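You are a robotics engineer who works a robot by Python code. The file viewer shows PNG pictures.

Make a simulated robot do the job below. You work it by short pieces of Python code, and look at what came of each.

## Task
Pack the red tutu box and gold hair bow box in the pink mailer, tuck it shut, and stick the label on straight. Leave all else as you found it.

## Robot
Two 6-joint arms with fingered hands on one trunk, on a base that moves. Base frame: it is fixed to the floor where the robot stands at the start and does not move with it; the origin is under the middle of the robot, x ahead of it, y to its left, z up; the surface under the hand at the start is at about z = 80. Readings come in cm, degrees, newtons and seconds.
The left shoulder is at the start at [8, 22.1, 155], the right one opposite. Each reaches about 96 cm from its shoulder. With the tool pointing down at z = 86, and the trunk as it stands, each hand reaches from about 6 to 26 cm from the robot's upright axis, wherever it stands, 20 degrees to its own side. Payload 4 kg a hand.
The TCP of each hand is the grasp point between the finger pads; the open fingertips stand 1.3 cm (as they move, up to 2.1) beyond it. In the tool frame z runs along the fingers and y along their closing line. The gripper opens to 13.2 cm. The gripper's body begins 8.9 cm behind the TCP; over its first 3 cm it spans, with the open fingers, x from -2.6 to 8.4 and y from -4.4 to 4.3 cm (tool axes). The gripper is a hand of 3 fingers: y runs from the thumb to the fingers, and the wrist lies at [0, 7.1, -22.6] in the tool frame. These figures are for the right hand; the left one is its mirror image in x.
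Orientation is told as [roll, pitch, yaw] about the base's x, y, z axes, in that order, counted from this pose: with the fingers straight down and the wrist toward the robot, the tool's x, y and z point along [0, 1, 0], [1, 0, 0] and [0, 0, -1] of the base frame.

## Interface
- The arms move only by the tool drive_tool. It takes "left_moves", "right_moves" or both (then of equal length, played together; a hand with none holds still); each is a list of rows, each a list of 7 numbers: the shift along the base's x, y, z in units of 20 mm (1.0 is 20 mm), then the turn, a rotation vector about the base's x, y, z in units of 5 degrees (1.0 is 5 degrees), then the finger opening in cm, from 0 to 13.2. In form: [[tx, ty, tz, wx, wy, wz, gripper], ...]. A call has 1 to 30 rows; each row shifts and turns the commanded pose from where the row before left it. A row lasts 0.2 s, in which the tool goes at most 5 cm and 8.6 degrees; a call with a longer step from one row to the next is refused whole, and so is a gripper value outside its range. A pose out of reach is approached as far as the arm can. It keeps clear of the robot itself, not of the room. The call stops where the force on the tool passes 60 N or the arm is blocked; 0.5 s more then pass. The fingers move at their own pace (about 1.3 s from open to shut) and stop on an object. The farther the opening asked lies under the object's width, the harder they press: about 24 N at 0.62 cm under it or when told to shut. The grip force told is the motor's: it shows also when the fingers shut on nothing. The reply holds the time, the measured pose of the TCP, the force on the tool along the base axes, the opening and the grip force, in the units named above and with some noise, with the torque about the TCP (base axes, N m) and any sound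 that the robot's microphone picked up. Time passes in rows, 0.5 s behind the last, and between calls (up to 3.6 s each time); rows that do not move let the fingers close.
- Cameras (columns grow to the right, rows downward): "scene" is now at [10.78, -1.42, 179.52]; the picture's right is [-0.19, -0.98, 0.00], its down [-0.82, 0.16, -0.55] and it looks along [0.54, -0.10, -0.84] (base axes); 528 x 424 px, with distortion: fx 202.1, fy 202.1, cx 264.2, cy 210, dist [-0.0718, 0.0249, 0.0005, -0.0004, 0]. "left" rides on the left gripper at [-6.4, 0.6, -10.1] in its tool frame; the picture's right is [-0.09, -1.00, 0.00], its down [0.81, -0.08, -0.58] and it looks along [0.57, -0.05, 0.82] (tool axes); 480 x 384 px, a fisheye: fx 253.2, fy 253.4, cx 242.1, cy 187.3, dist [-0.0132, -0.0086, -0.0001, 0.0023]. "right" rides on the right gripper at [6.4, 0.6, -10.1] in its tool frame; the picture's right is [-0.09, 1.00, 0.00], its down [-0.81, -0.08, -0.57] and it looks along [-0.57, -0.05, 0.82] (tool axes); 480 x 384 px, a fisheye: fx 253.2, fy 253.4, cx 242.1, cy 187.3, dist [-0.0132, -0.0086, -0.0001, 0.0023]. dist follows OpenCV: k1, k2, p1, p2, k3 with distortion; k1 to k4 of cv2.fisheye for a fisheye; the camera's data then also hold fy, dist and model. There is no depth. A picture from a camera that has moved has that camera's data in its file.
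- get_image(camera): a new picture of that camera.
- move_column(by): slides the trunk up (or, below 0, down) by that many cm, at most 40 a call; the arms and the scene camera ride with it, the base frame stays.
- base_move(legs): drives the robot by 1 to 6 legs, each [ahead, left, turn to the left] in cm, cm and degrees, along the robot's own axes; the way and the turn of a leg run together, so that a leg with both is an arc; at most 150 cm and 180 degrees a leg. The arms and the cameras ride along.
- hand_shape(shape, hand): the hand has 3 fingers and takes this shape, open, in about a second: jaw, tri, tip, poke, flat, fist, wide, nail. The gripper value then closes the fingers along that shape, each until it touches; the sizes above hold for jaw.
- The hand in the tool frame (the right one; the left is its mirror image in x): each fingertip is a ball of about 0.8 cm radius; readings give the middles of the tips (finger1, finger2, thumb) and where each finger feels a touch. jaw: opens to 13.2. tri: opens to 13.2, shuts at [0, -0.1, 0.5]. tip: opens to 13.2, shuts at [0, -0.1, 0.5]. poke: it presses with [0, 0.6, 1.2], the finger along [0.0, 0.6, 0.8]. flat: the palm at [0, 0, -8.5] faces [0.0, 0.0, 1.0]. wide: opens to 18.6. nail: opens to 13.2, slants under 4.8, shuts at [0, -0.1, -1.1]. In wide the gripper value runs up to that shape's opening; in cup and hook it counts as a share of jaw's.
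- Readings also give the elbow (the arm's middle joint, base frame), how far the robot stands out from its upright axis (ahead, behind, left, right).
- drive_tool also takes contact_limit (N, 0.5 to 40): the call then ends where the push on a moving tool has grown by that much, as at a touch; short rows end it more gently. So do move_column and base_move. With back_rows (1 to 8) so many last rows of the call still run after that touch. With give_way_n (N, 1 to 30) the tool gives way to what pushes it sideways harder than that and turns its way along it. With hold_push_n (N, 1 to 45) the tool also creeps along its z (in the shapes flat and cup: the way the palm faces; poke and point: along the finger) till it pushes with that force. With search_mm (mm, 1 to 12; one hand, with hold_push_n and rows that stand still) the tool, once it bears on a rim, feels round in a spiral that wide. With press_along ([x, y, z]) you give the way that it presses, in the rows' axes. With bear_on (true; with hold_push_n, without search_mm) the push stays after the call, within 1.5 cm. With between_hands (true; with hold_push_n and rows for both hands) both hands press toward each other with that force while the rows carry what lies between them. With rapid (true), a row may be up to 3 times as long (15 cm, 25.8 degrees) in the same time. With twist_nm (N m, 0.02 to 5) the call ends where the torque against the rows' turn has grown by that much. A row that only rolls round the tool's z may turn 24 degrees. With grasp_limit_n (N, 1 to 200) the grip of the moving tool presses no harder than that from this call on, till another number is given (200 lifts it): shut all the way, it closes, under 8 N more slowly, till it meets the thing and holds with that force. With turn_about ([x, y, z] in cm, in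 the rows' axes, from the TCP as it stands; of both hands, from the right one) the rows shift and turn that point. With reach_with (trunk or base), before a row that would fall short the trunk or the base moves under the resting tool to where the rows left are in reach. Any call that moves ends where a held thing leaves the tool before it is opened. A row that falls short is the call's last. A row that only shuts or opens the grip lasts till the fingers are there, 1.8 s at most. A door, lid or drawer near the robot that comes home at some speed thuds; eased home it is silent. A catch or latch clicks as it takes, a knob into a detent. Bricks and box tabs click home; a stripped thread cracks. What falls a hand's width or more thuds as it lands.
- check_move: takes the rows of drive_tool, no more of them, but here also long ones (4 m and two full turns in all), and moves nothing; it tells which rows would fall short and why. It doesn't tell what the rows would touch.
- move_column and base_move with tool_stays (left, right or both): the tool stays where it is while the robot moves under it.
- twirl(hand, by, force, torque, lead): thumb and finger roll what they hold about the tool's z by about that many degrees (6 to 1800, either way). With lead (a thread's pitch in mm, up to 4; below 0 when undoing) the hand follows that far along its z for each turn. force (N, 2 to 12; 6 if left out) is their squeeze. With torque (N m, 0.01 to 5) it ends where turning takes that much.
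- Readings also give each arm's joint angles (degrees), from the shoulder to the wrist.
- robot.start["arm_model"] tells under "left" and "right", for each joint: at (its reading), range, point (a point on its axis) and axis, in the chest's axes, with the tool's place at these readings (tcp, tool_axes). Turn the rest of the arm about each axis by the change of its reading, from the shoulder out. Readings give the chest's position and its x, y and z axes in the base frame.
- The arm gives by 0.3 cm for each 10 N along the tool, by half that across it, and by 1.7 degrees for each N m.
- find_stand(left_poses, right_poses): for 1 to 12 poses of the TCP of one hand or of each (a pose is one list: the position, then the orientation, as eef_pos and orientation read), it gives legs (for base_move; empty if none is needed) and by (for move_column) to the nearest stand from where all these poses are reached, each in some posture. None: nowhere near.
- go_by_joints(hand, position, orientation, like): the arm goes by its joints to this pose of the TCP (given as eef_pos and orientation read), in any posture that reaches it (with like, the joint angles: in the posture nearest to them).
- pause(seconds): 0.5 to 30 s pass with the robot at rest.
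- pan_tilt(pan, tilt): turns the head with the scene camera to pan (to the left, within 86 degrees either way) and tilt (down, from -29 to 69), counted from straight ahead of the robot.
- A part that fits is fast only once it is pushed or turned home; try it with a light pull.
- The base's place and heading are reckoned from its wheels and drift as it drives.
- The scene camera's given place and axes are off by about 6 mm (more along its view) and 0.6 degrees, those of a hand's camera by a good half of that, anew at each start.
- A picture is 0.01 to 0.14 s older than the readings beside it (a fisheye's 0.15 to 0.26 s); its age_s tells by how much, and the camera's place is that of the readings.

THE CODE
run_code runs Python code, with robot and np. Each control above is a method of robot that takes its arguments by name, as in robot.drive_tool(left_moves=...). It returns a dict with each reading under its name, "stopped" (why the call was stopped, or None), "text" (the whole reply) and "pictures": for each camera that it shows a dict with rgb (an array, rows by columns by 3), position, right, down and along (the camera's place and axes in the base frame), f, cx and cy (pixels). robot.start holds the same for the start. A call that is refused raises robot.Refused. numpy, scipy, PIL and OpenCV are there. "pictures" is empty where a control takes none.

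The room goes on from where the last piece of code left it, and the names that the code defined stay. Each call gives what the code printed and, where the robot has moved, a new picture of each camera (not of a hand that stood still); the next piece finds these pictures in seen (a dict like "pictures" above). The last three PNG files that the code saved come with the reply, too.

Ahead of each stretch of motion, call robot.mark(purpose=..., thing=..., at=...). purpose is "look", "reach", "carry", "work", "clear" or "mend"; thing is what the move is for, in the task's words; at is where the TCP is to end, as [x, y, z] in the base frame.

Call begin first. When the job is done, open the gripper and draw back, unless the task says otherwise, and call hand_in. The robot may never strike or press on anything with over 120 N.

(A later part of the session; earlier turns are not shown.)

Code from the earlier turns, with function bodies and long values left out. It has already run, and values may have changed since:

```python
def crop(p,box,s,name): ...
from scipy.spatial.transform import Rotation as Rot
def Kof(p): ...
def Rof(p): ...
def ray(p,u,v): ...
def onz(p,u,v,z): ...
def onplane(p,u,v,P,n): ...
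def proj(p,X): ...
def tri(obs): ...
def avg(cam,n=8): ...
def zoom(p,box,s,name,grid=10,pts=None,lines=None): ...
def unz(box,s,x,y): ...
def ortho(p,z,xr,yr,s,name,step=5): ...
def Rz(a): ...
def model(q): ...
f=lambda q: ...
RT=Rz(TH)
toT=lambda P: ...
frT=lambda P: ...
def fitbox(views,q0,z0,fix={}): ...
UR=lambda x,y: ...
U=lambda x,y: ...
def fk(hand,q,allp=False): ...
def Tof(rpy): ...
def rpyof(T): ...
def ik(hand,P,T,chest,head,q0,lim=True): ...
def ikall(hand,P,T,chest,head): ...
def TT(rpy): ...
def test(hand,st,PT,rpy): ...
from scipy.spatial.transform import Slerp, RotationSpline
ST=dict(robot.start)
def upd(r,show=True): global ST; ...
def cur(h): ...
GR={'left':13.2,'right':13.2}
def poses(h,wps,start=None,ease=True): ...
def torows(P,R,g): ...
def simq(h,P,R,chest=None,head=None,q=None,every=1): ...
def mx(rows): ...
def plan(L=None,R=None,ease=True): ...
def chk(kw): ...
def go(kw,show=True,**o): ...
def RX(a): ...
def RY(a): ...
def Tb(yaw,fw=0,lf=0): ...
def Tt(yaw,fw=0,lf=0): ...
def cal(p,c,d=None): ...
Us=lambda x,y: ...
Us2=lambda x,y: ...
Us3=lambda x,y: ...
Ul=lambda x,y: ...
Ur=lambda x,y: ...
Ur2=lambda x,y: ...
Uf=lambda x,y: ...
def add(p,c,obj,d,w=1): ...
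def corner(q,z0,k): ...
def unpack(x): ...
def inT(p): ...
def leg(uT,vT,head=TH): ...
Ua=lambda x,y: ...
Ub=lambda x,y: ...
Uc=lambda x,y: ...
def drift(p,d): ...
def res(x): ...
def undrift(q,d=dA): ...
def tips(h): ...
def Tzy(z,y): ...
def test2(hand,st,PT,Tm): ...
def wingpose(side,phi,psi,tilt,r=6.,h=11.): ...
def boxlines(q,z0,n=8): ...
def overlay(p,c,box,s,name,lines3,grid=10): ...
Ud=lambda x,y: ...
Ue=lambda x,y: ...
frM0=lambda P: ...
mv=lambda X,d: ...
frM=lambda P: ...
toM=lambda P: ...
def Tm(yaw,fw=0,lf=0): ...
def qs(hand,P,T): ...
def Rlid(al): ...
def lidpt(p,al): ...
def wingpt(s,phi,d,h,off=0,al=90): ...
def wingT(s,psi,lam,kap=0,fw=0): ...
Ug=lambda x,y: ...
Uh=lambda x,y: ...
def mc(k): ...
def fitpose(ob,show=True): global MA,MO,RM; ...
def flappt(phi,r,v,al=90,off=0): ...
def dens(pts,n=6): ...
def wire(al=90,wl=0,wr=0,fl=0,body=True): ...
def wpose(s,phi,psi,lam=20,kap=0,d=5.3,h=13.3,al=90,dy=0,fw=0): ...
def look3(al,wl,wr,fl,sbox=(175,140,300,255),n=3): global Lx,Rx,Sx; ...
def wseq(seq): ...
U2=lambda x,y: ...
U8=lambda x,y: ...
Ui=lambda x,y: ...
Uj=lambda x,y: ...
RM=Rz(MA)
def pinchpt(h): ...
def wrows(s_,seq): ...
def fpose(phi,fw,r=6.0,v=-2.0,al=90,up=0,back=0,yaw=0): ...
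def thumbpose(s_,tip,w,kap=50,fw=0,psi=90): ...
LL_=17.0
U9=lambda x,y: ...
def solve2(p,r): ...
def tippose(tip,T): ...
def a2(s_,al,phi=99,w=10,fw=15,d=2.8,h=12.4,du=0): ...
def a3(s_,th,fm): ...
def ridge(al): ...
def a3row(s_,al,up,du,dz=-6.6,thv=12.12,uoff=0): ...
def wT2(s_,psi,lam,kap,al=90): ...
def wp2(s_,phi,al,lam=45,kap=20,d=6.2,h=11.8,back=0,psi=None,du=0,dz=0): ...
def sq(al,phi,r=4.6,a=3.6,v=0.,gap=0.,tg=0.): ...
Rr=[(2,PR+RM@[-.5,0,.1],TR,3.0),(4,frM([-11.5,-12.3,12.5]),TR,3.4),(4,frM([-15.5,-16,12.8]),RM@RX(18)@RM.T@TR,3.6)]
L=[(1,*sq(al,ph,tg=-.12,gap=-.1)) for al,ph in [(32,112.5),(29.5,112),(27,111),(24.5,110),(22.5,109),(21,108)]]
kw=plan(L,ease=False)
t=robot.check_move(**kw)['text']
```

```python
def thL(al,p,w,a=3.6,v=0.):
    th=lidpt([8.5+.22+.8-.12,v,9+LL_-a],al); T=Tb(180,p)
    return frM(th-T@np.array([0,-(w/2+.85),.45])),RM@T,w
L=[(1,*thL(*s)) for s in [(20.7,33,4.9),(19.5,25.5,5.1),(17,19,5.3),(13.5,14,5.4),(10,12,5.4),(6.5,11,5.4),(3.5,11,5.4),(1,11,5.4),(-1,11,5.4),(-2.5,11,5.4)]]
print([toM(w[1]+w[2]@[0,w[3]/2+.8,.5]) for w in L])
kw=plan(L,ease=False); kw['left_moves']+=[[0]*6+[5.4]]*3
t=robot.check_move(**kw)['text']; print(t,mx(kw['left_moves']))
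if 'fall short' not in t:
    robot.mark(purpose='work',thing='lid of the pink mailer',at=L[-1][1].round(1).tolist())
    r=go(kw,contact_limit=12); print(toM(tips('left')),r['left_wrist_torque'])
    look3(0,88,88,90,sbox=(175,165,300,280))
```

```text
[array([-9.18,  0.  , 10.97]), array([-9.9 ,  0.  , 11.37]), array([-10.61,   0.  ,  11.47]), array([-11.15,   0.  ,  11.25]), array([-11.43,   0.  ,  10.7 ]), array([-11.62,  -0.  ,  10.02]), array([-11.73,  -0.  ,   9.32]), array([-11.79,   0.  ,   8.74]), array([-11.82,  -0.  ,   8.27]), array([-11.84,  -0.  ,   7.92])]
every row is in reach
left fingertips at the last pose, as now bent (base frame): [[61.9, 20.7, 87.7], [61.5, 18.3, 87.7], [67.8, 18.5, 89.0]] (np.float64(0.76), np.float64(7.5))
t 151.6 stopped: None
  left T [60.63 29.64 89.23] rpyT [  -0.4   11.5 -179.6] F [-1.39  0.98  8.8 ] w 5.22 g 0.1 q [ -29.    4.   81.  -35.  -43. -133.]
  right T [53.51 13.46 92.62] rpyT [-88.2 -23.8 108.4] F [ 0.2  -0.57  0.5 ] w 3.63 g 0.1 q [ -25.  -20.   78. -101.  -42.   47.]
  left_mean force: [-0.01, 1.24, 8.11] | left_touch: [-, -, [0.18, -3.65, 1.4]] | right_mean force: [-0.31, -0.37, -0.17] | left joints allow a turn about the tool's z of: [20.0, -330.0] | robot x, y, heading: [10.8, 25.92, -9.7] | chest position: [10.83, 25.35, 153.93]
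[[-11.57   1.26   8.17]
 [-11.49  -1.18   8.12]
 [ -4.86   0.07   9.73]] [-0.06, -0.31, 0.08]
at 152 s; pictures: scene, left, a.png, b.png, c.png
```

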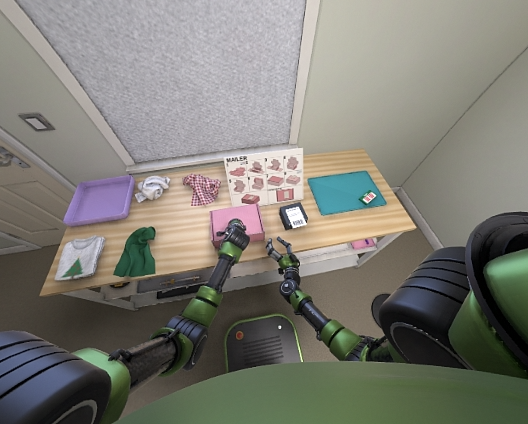

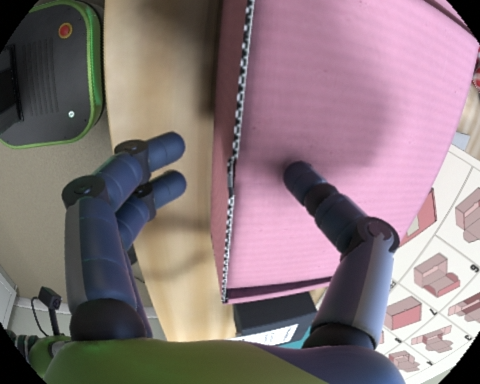

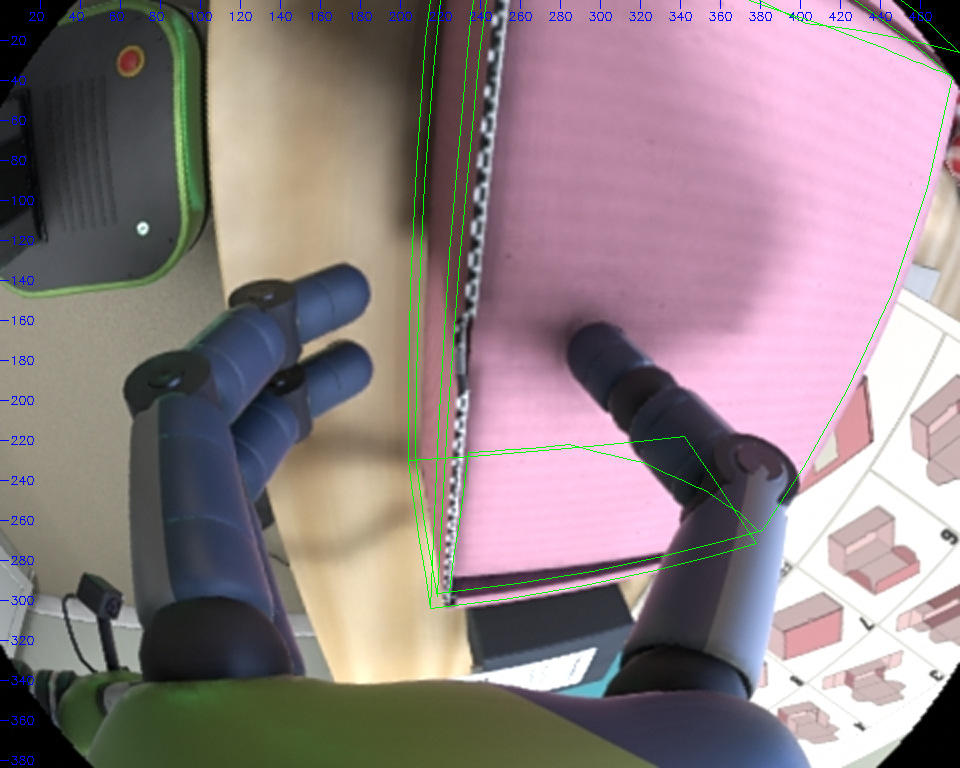

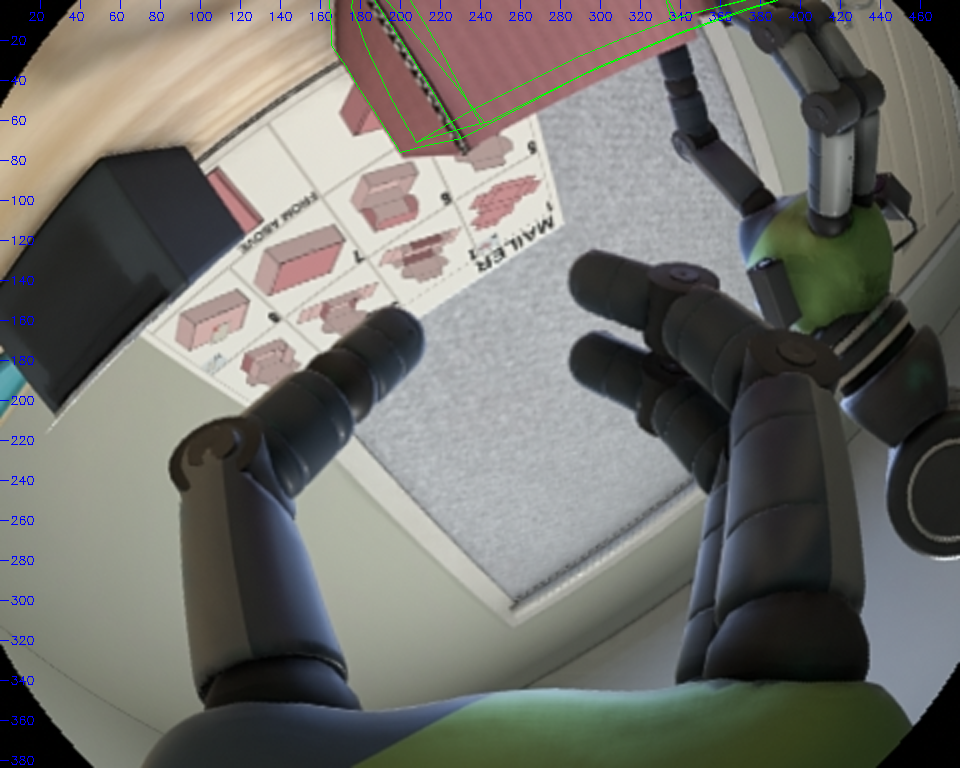

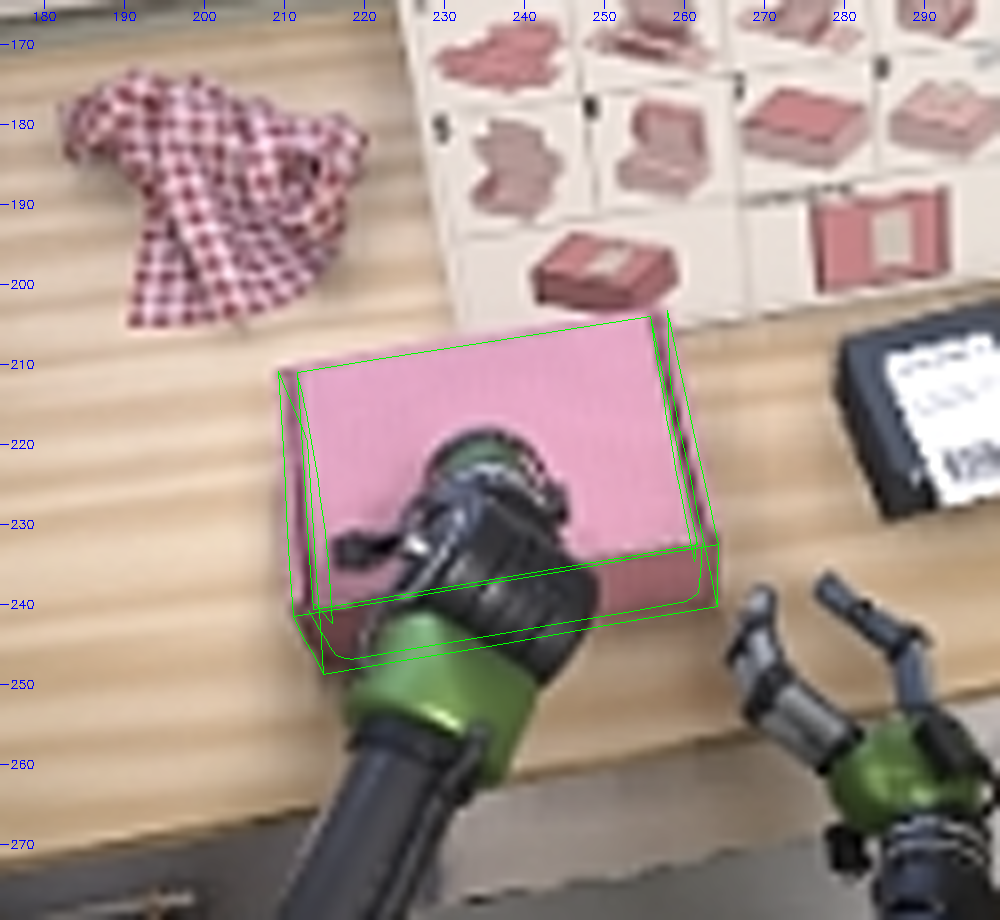

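```python
print(GR)
print(ST.keys() if isinstance(ST,dict) else ST)
look3(0,90,90,90)
```

```text
{'left': 5.4, 'right': 3.6}
dict_keys(['stopped', 'text', 't', 'left_eef_pos', 'left_orientation', 'left_wrist_force', 'left_wrist_torque', 'left_width', 'left_gripper_force', 'left_shape', 'left_fingertips', 'left_joint angles', 'left_elbow', 'right_eef_pos', 'right_orientation', 'right_wrist_force', 'right_wrist_torque', 'right_width', 'right_gripper_force', 'right_shape', 'right_fingertips', 'right_joint angles', 'right_elbow', 'trunk travel left (down, up)', 'robot x, y, heading', 'stands out', 'chest position', 'chest axes', 'head pan, tilt', 'pictures', 'arm_model', "left joints allow a turn about the tool's z of", "right joints allow a turn about the tool's z of", 'left_mean force', 'left_touch', 'right_mean force', 'right_touch', 'stopped in row 3 (right hand)', 'stopped in row 7 (right hand)', 'stopped in row 10 (right hand)'])
at 152 s; pictures: a.png, b.png, c.png
```

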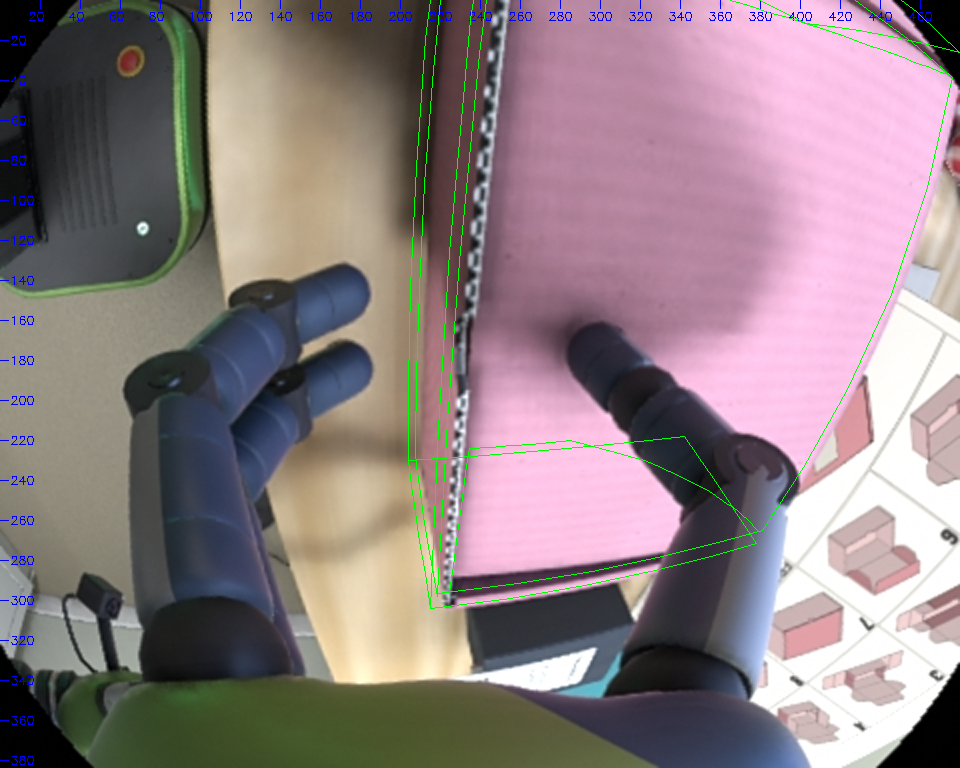

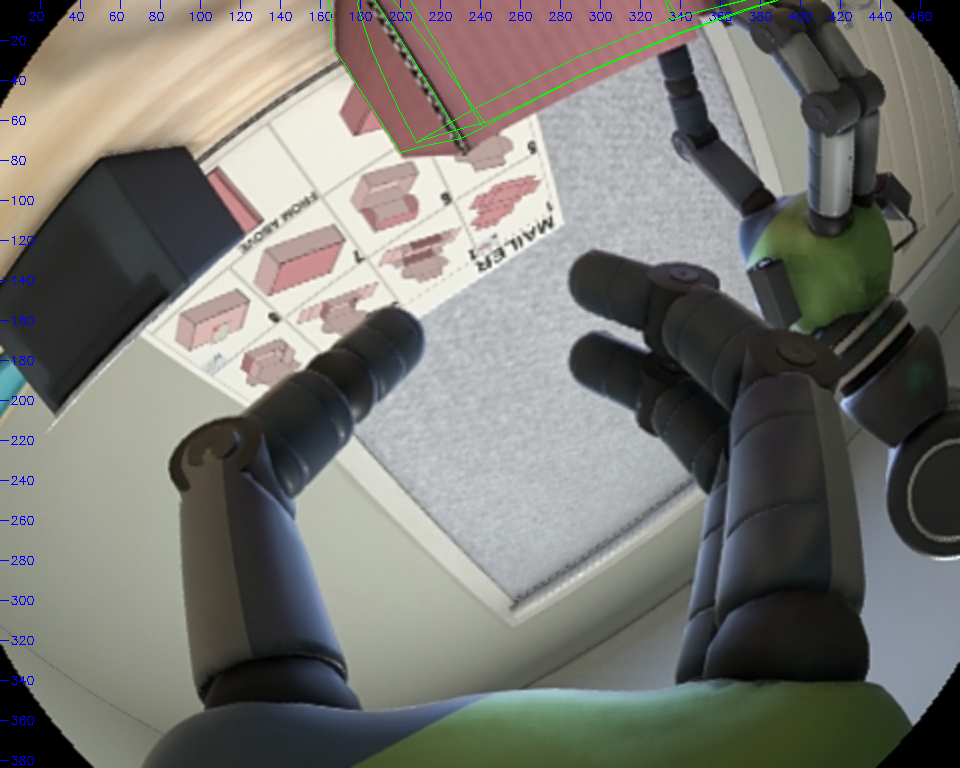

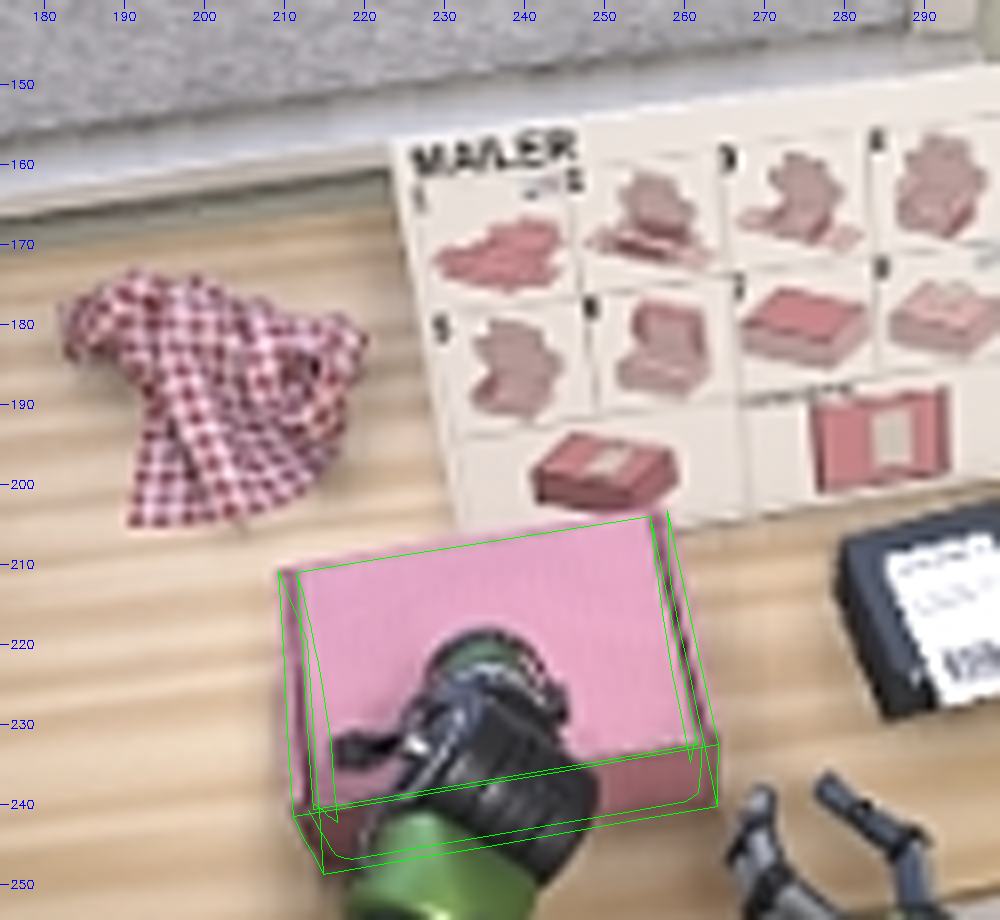

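```python
P,T,w=cur('left')
robot.mark(purpose='clear',thing='pink mailer lid',at=list(map(float,P+[0,0,1.0])))
g=GR['left']
kw={'left_moves':[[0,0,.1,0,0,0,g],[0,0,.15,0,0,0,g],[0,0,.15,0,0,0,g],[0,0,.1,0,0,0,g],[0,0,0,0,0,0,g],[0,0,0,0,0,0,g]]}
r=go(kw)
print(toM(tips('left')))
look3(0,90,90,90,sbox=(175,165,300,280))
```

```text
t 152.9 stopped: None
  left T [60.4  29.59 89.81] rpyT [  -0.3   10.9 -179.7] F [0.77 0.84 0.  ] w 5.39 g 0.1 q [ -29.    3.   83.  -34.  -44. -135.]
  right T [53.53 13.43 92.6 ] rpyT [-88.2 -23.8 108.4] F [-0.07  0.39  0.1 ] w 3.63 g 0.1 q [ -25.  -20.   79. -101.  -42.   47.]
  left_mean force: [0.46, -0.11, -0.27] | right_mean force: [-0.28, 0.3, -0.06] | left joints allow a turn about the tool's z of: [20.0, -330.0] | robot x, y, heading: [10.81, 25.91, -9.7] | chest position: [10.9, 25.3, 153.97]
[[-11.81   1.22   8.78]
 [-11.91  -1.14   8.76]
 [ -4.86   0.06  10.25]]
at 153 s; pictures: scene, left, a.png, b.png, c.png
```

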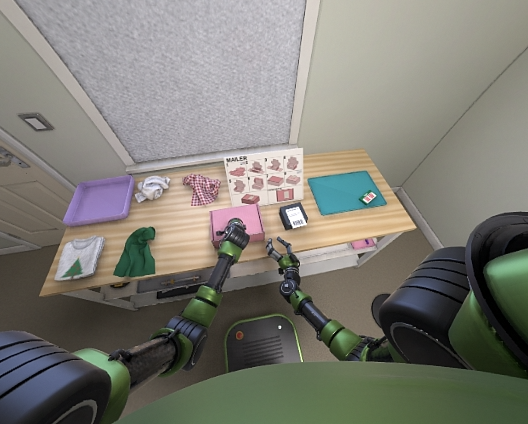

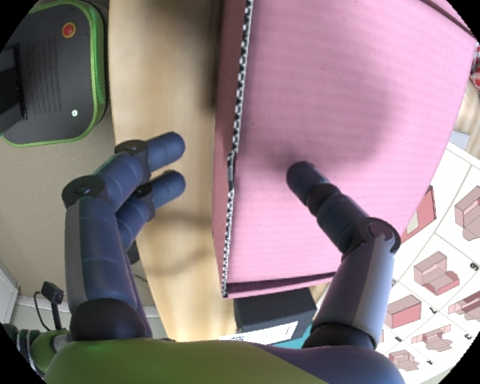

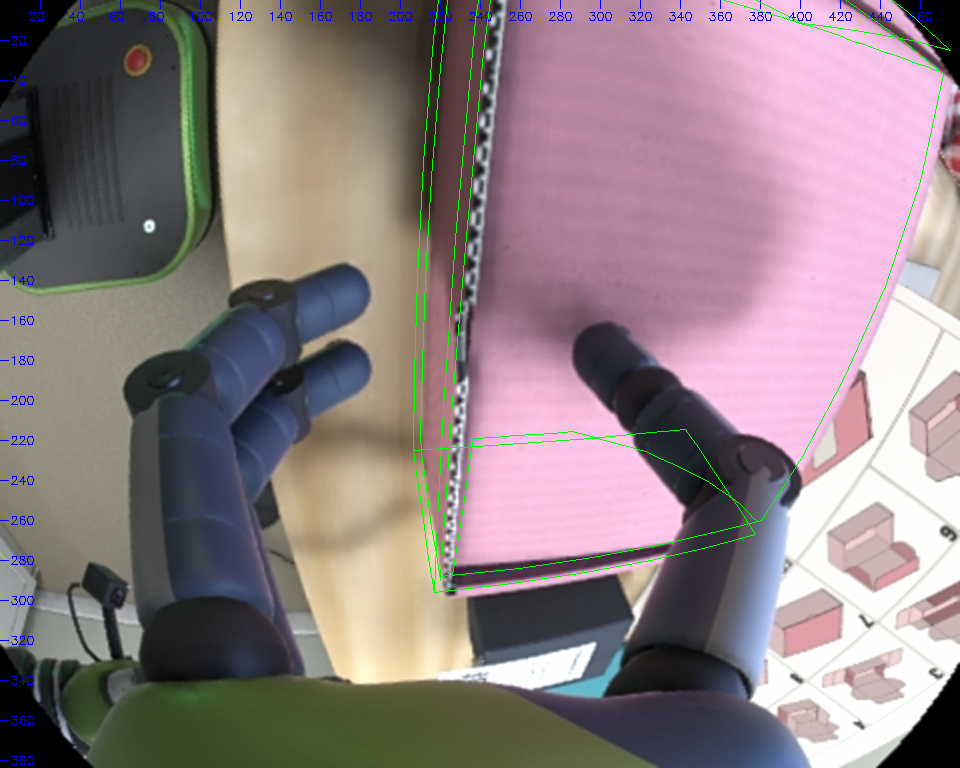

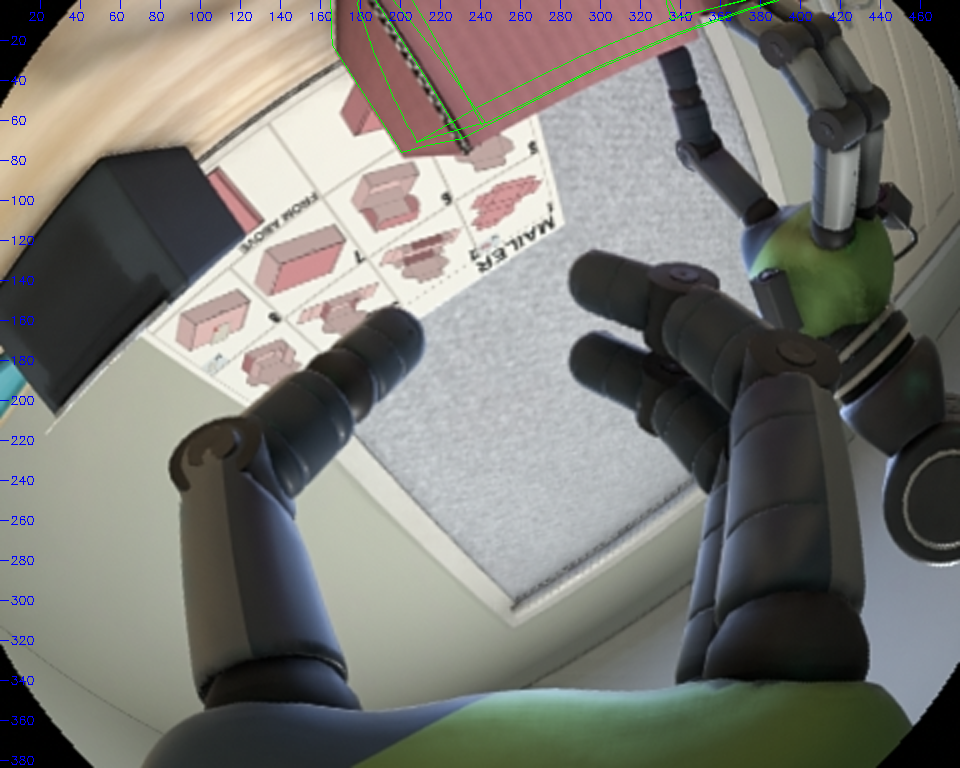

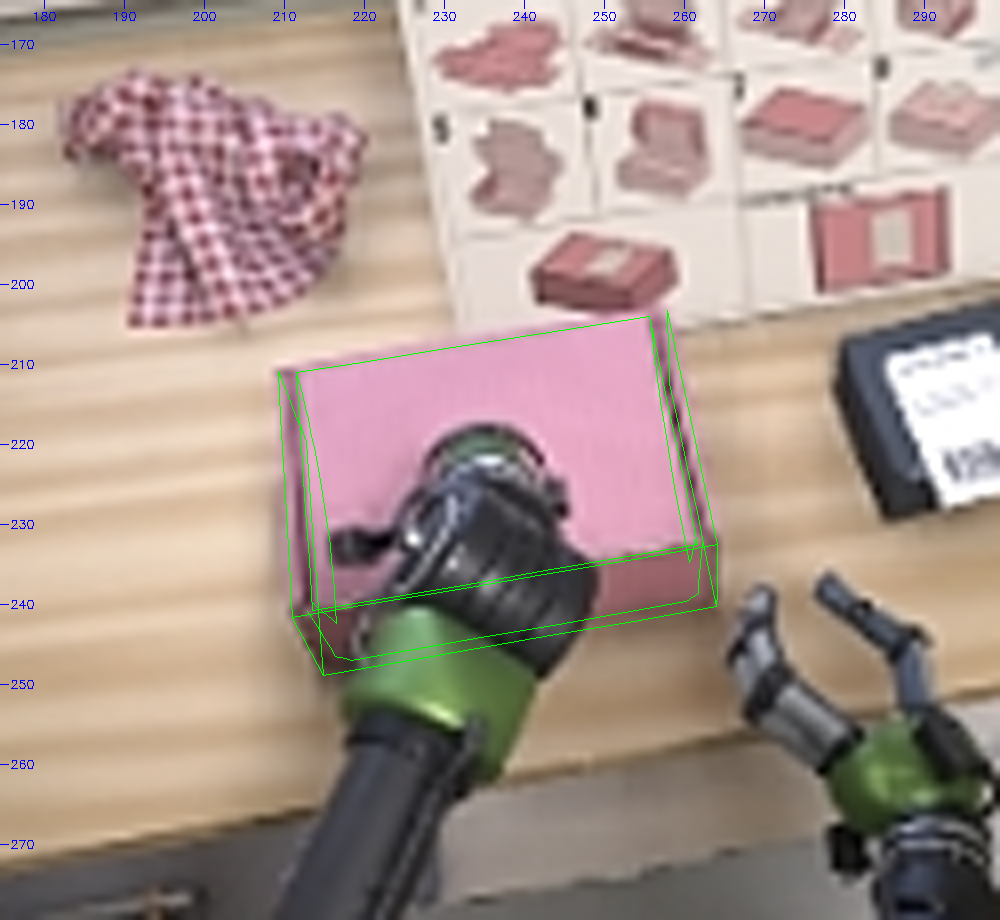

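```python
P,T,w=cur('right'); pc=cal(Rx,'right')
def toolpt(u,v,x): 
    X=onplane(pc,u,v,P+T[:,0]*x,T[:,0]); return np.round(T.T@(X-P),2)
for nm,uv,x in [('thumb tip',(197,168),0),('thumb dip',(178,187),0),('thumb pip disc',(107,224),1.1),('pip outer',(86,230),0),('prox outer',(100,330),0),('f pip disc',(399,175),2.2),('f outer',(420,180),1.2)]:
    print(nm,toolpt(*uv,x))
Sx=avg('scene',12); ps=inT(cal(Sx,'scene'))
ortho(ps,87.3,(55,80),(-12,12),36,'a.png',step=2)
zoom(Sx,(220,140,320,240),10,'b.png')
```

```text
thumb tip [ 0.   -2.31  0.61]
thumb dip [-0.   -2.96 -0.91]
thumb pip disc [ 1.1  -4.53 -4.4 ]
pip outer [ 0.   -6.61 -3.5 ]
prox outer [-0.   -4.13 -7.66]
f pip disc [ 2.2   4.61 -4.47]
f outer [ 1.2   6.53 -3.46]
at 153 s; pictures: a.png, b.png
```

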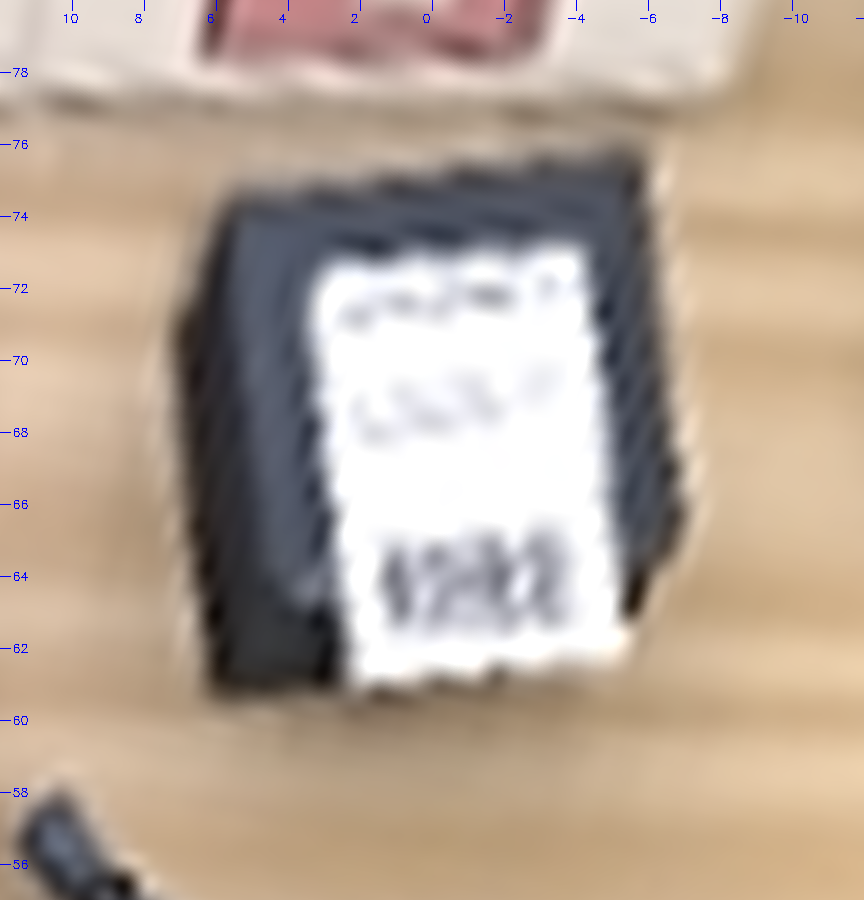

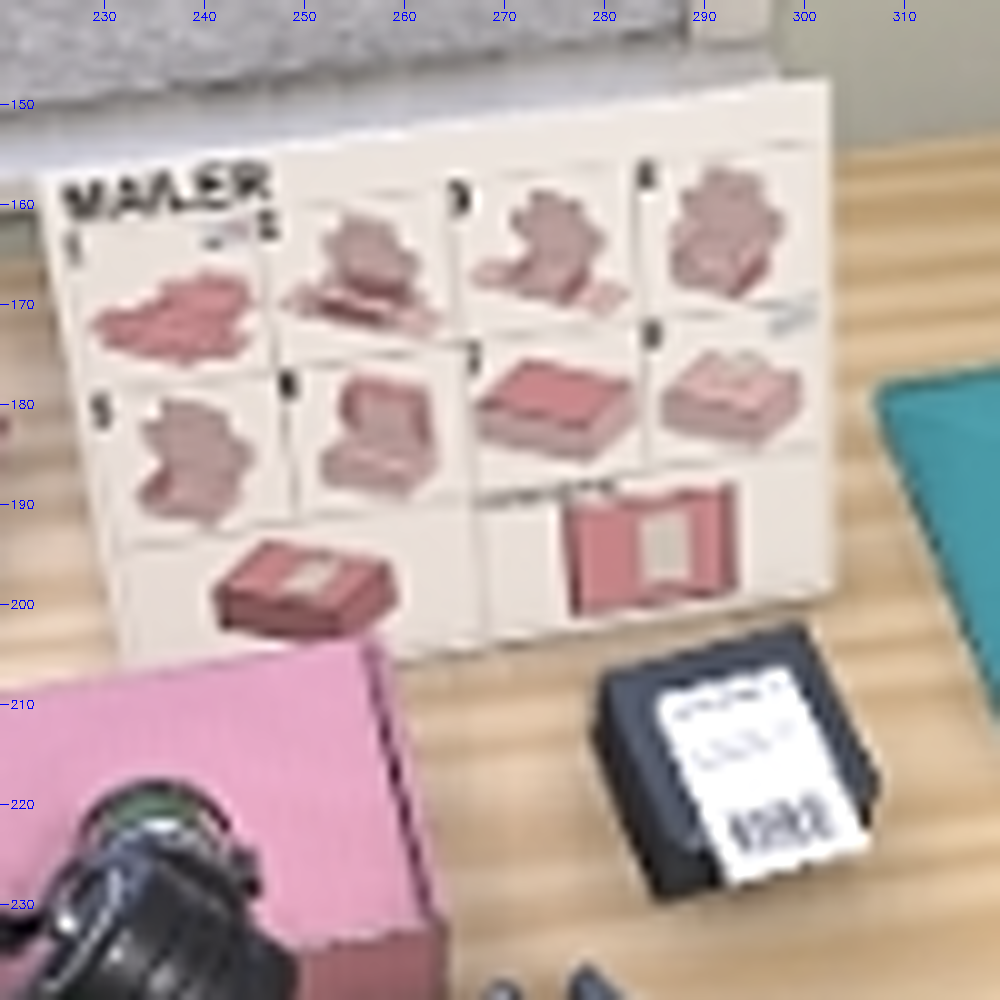

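```python
PL,TL,_=cur('left'); PR,TR,_=cur('right')
Lw=[(3,PL+RM@np.array([.3,.3,4.0]),Tm(180,8),4.6),(8,frM([3.0,6.5,17.5]),Tm(180,0),0.8)]
Rw=[(11,frT([57.3,-2.05,87.5]),Tt(6,85),3.0)]
kw=plan(Lw,Rw)
print(mx(kw['left_moves']),mx(kw['right_moves']))
print(robot.check_move(**kw)['text'])
simq('left',*poses('left',Lw)[:2],every=3); simq('right',*poses('right',Rw)[:2],every=3)
print(qs('right',frT([62.2,-1.5,87.3]),Tt(6,85)))
for fw in (75,65,55): print(fw,qs('right',frM([-4.8,-2.2,13]),Tm(0,fw)))
print(qs('left',frM([4.2,-2.2,10.3]),Tm(180,0)),qs('left',frM([-4.2,-4.5,10.3]),Tm(180,0)))
```

```text
(np.float64(2.57), np.float64(1.15)) (np.float64(1.74), np.float64(6.67))
every row is in reach
left fingertips at the last pose, as now bent (base frame): [[73.9, 25.3, 96.9], [73.4, 23.0, 96.9], [80.6, 23.0, 97.0]]
right fingertips at the last pose, as now bent (base frame): [[57.2, -10.4, 90.0], [56.8, -12.7, 90.2], [56.4, -12.0, 84.9]]
0 [ -29.    4.   82.  -33.  -44. -135.] 0.0
3 [ -28.    4.   88.  -27.  -51. -143.] 0.0
6 [ -24.    8.   88.  -20.  -56. -150.] 0.0
9 [ -17.   17.   80.  -14.  -57. -159.] 0.0
11 [ -14.   22.   72.  -11.  -56. -163.] 0.0
0 [ -25.  -20.   78. -101.  -42.   47.] 0.0
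3 [-16. -20.  77. -96. -32.  54.] 0.0
6 [ -3. -19.  77. -78. -16.  48.] 0.0
9 [ 10. -16.  76.   2. -12. -21.] 0.0
11 [ 16. -14.  74.  26. -17. -40.] 0.0
[[12, -8, 68, 16, -16, -29]]
75 [[-37, 2, 75, -26, -51, 48]]
65 [[-35, 4, 79, -15, -63, 39]]
55 [[-32, 7, 80, -8, -74, 33]]
[[-22, 34, 41, -23, -40, -144]] [[-29, 19, 65, -24, -51, -141]]
at 153 s; pictures: scene
```

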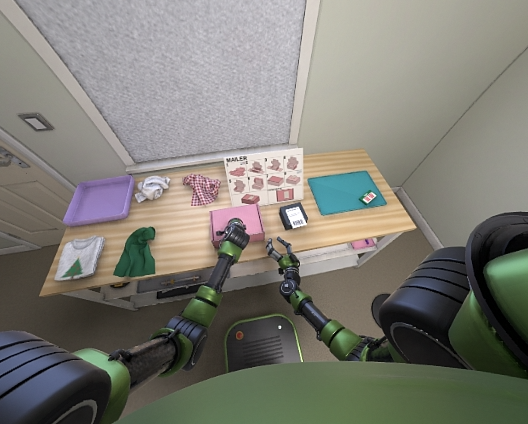

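```python
Tend=Tt(6,85)
Tmid=Slerp([0,1],Rot.from_matrix([TR,Tend]))(.58).as_matrix()
Tmid=RT@RY(10)@RT.T@Tmid
Lw=[(3,PL+RM@np.array([.3,.3,4.0]),Tm(180,8),4.6),(9,frM([3.0,6.5,17.5]),Tm(180,0),0.8)]
Rw=[(7,frT([54.8,3.2,90.2]),Tmid,3.2),(5,frT([57.3,-2.05,87.5]),Tend,3.0)]
kw=plan(Lw,Rw)
print(mx(kw['left_moves']),mx(kw['right_moves']))
simq('right',*poses('right',Rw)[:2],every=1)
c=robot.check_move(**kw)['text']; print(c[:60])
if 'fall short' not in c and mx(kw['right_moves'])[1]<8.6:
    robot.mark(purpose='reach',thing='label',at=list(map(float,Rw[-1][1])))
    r=go(kw)
    look3(None,0,0,0,sbox=(195,175,320,290))
```

```text
(np.float64(2.31), np.float64(1.1)) (np.float64(1.8), np.float64(6.52))
0 [ -25.  -20.   78. -101.  -42.   47.] 0.0
1 [-23. -20.  79. -99. -40.  47.] 0.0
2 [-20. -21.  81. -94. -36.  45.] 0.0
3 [-15. -22.  83. -86. -32.  41.] 0.0
4 [-11. -22.  84. -75. -27.  33.] 0.0
5 [ -6. -22.  86. -61. -24.  22.] 0.0
6 [ -2. -22.  87. -44. -23.   8.] 0.0
7 [  3. -22.  88. -28. -24.  -5.] 0.0
8 [  7. -20.  85. -17. -21. -12.] 0.0
9 [ 10. -19.  82.  -5. -19. -20.] 0.0
10 [ 13. -17.  79.   8. -18. -29.] 0.0
11 [ 15. -15.  76.  20. -17. -36.] 0.0
12 [ 16. -14.  74.  26. -17. -40.] 0.0
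every row is in reach
left fingertips at the last pose, as n
t 156.7 stopped: None
  left T [72.01 36.26 97.47] rpyT [   0.2    0.4 -179.6] F [ 0.35 -0.25  0.3 ] w 0.82 g 0.1 q [ -14.   22.   74.  -11.  -56. -162.]
  right T [57.51 -2.06 87.64] rpyT [-50.8 -82.2  51.2] F [ 0.36  0.26 -0.4 ] w 3.06 g 0.1 q [ 16. -15.  75.  26. -17. -41.]
  left joints allow a turn about the tool's z of: [0.0, -110.0] | right joints allow a turn about the tool's z of: [120.0, 0.0] | robot x, y, heading: [10.8, 25.91, -9.7] | chest position: [10.97, 25.39, 153.93]
at 157 s; pictures: scene, right, left, a.png, b.png, c.png
```

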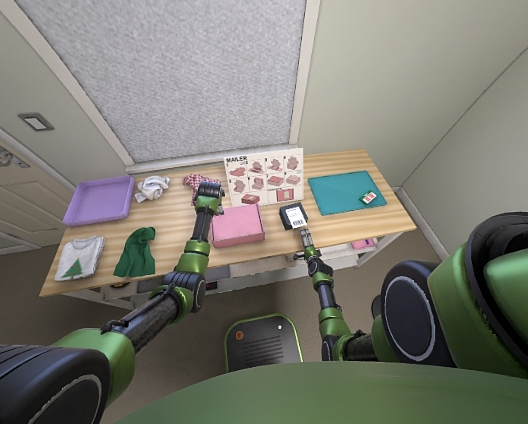

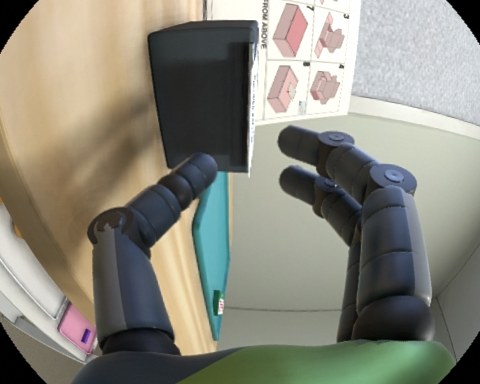

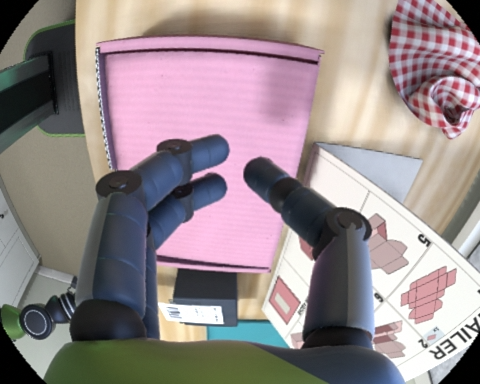

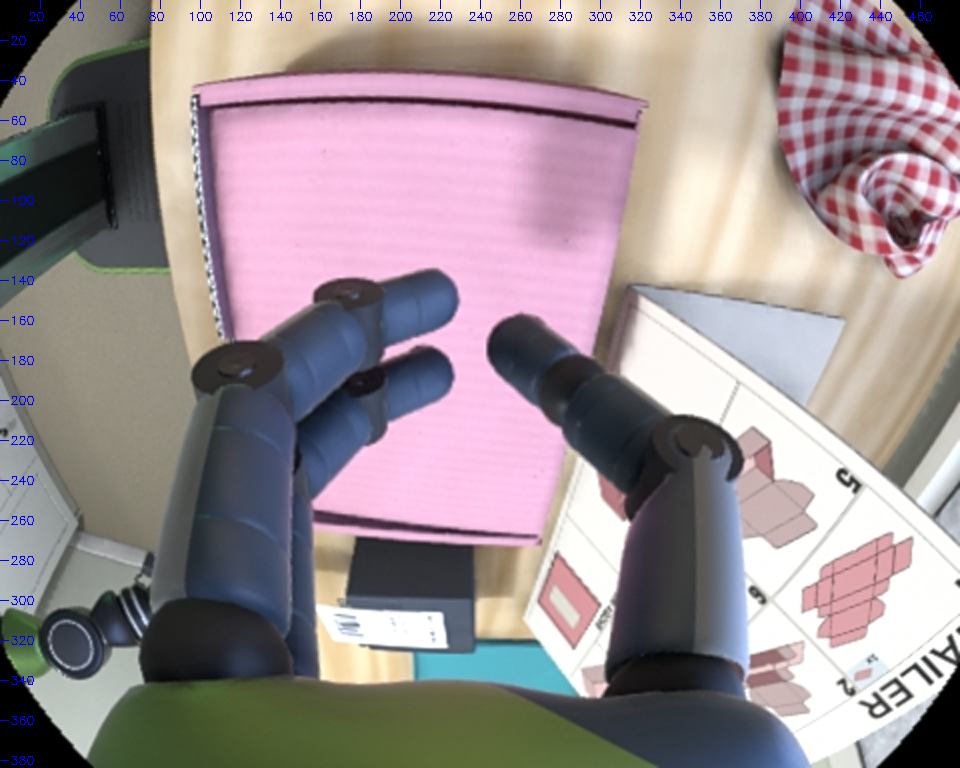

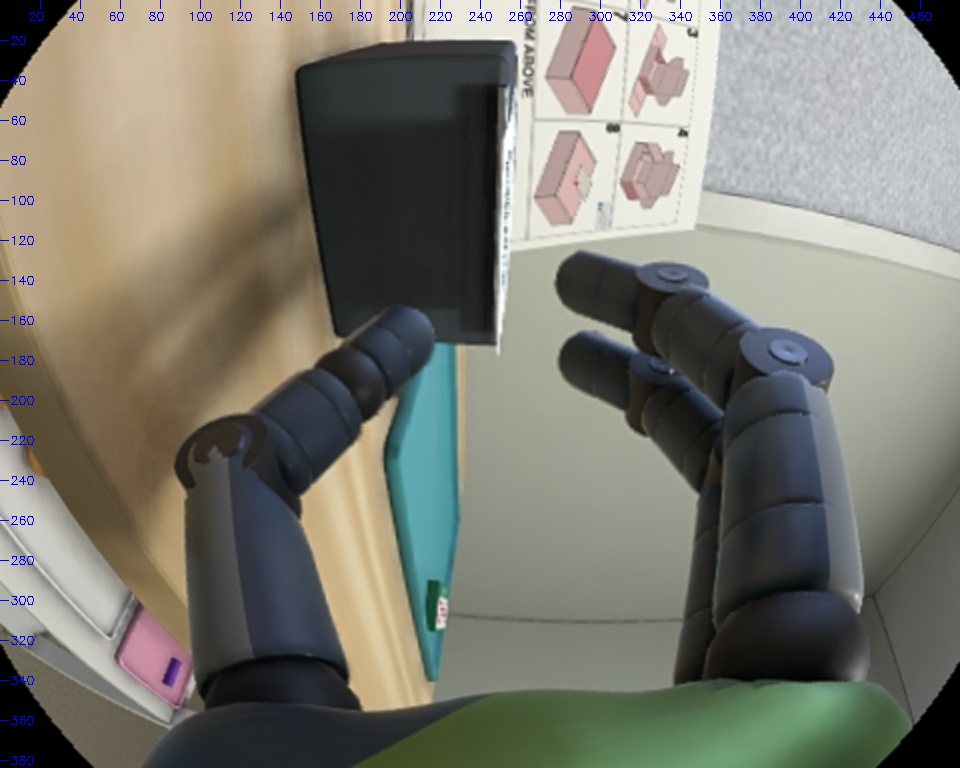

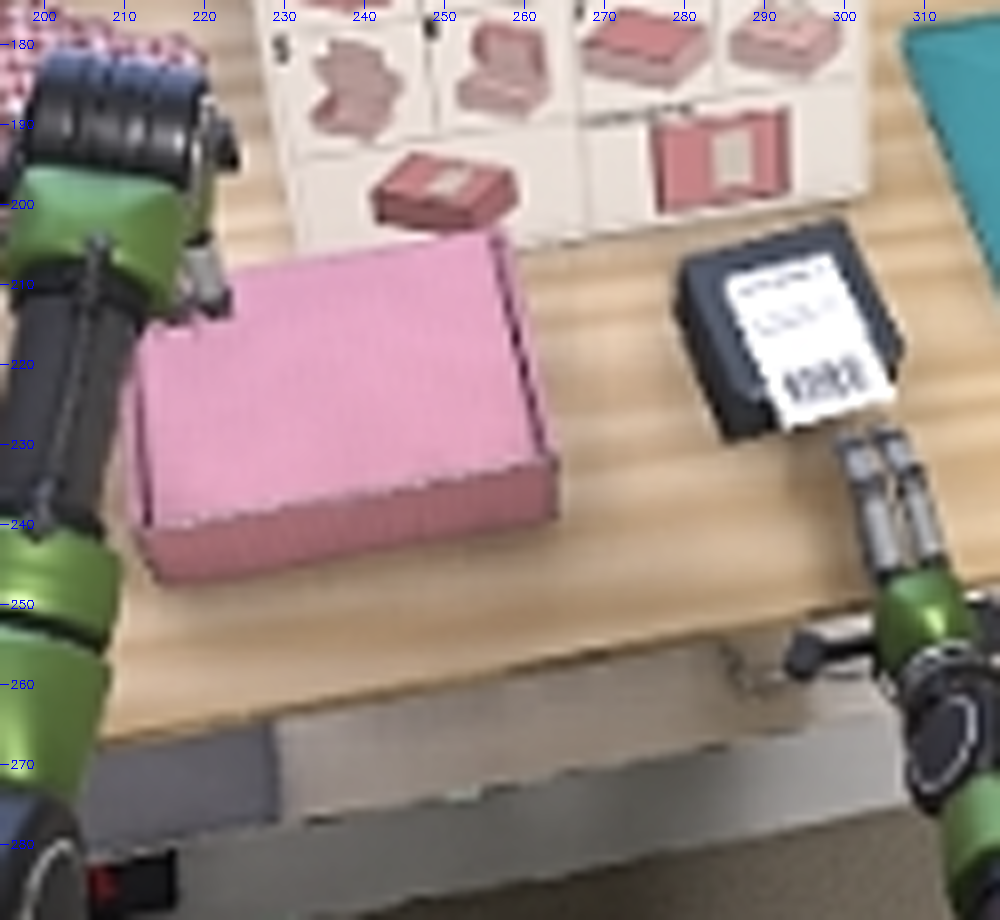

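```python
Rx=avg('right',8); Lx=avg('left',8); Sx=avg('scene',10)
zoom(Rx,(225,10,365,190),6,'a.png')
zoom(Lx,(145,250,315,335),6,'b.png')
zoom(Sx,(272,196,316,236),22,'c.png',grid=5)
```

```text
at 157 s; pictures: a.png, b.png, c.png
```

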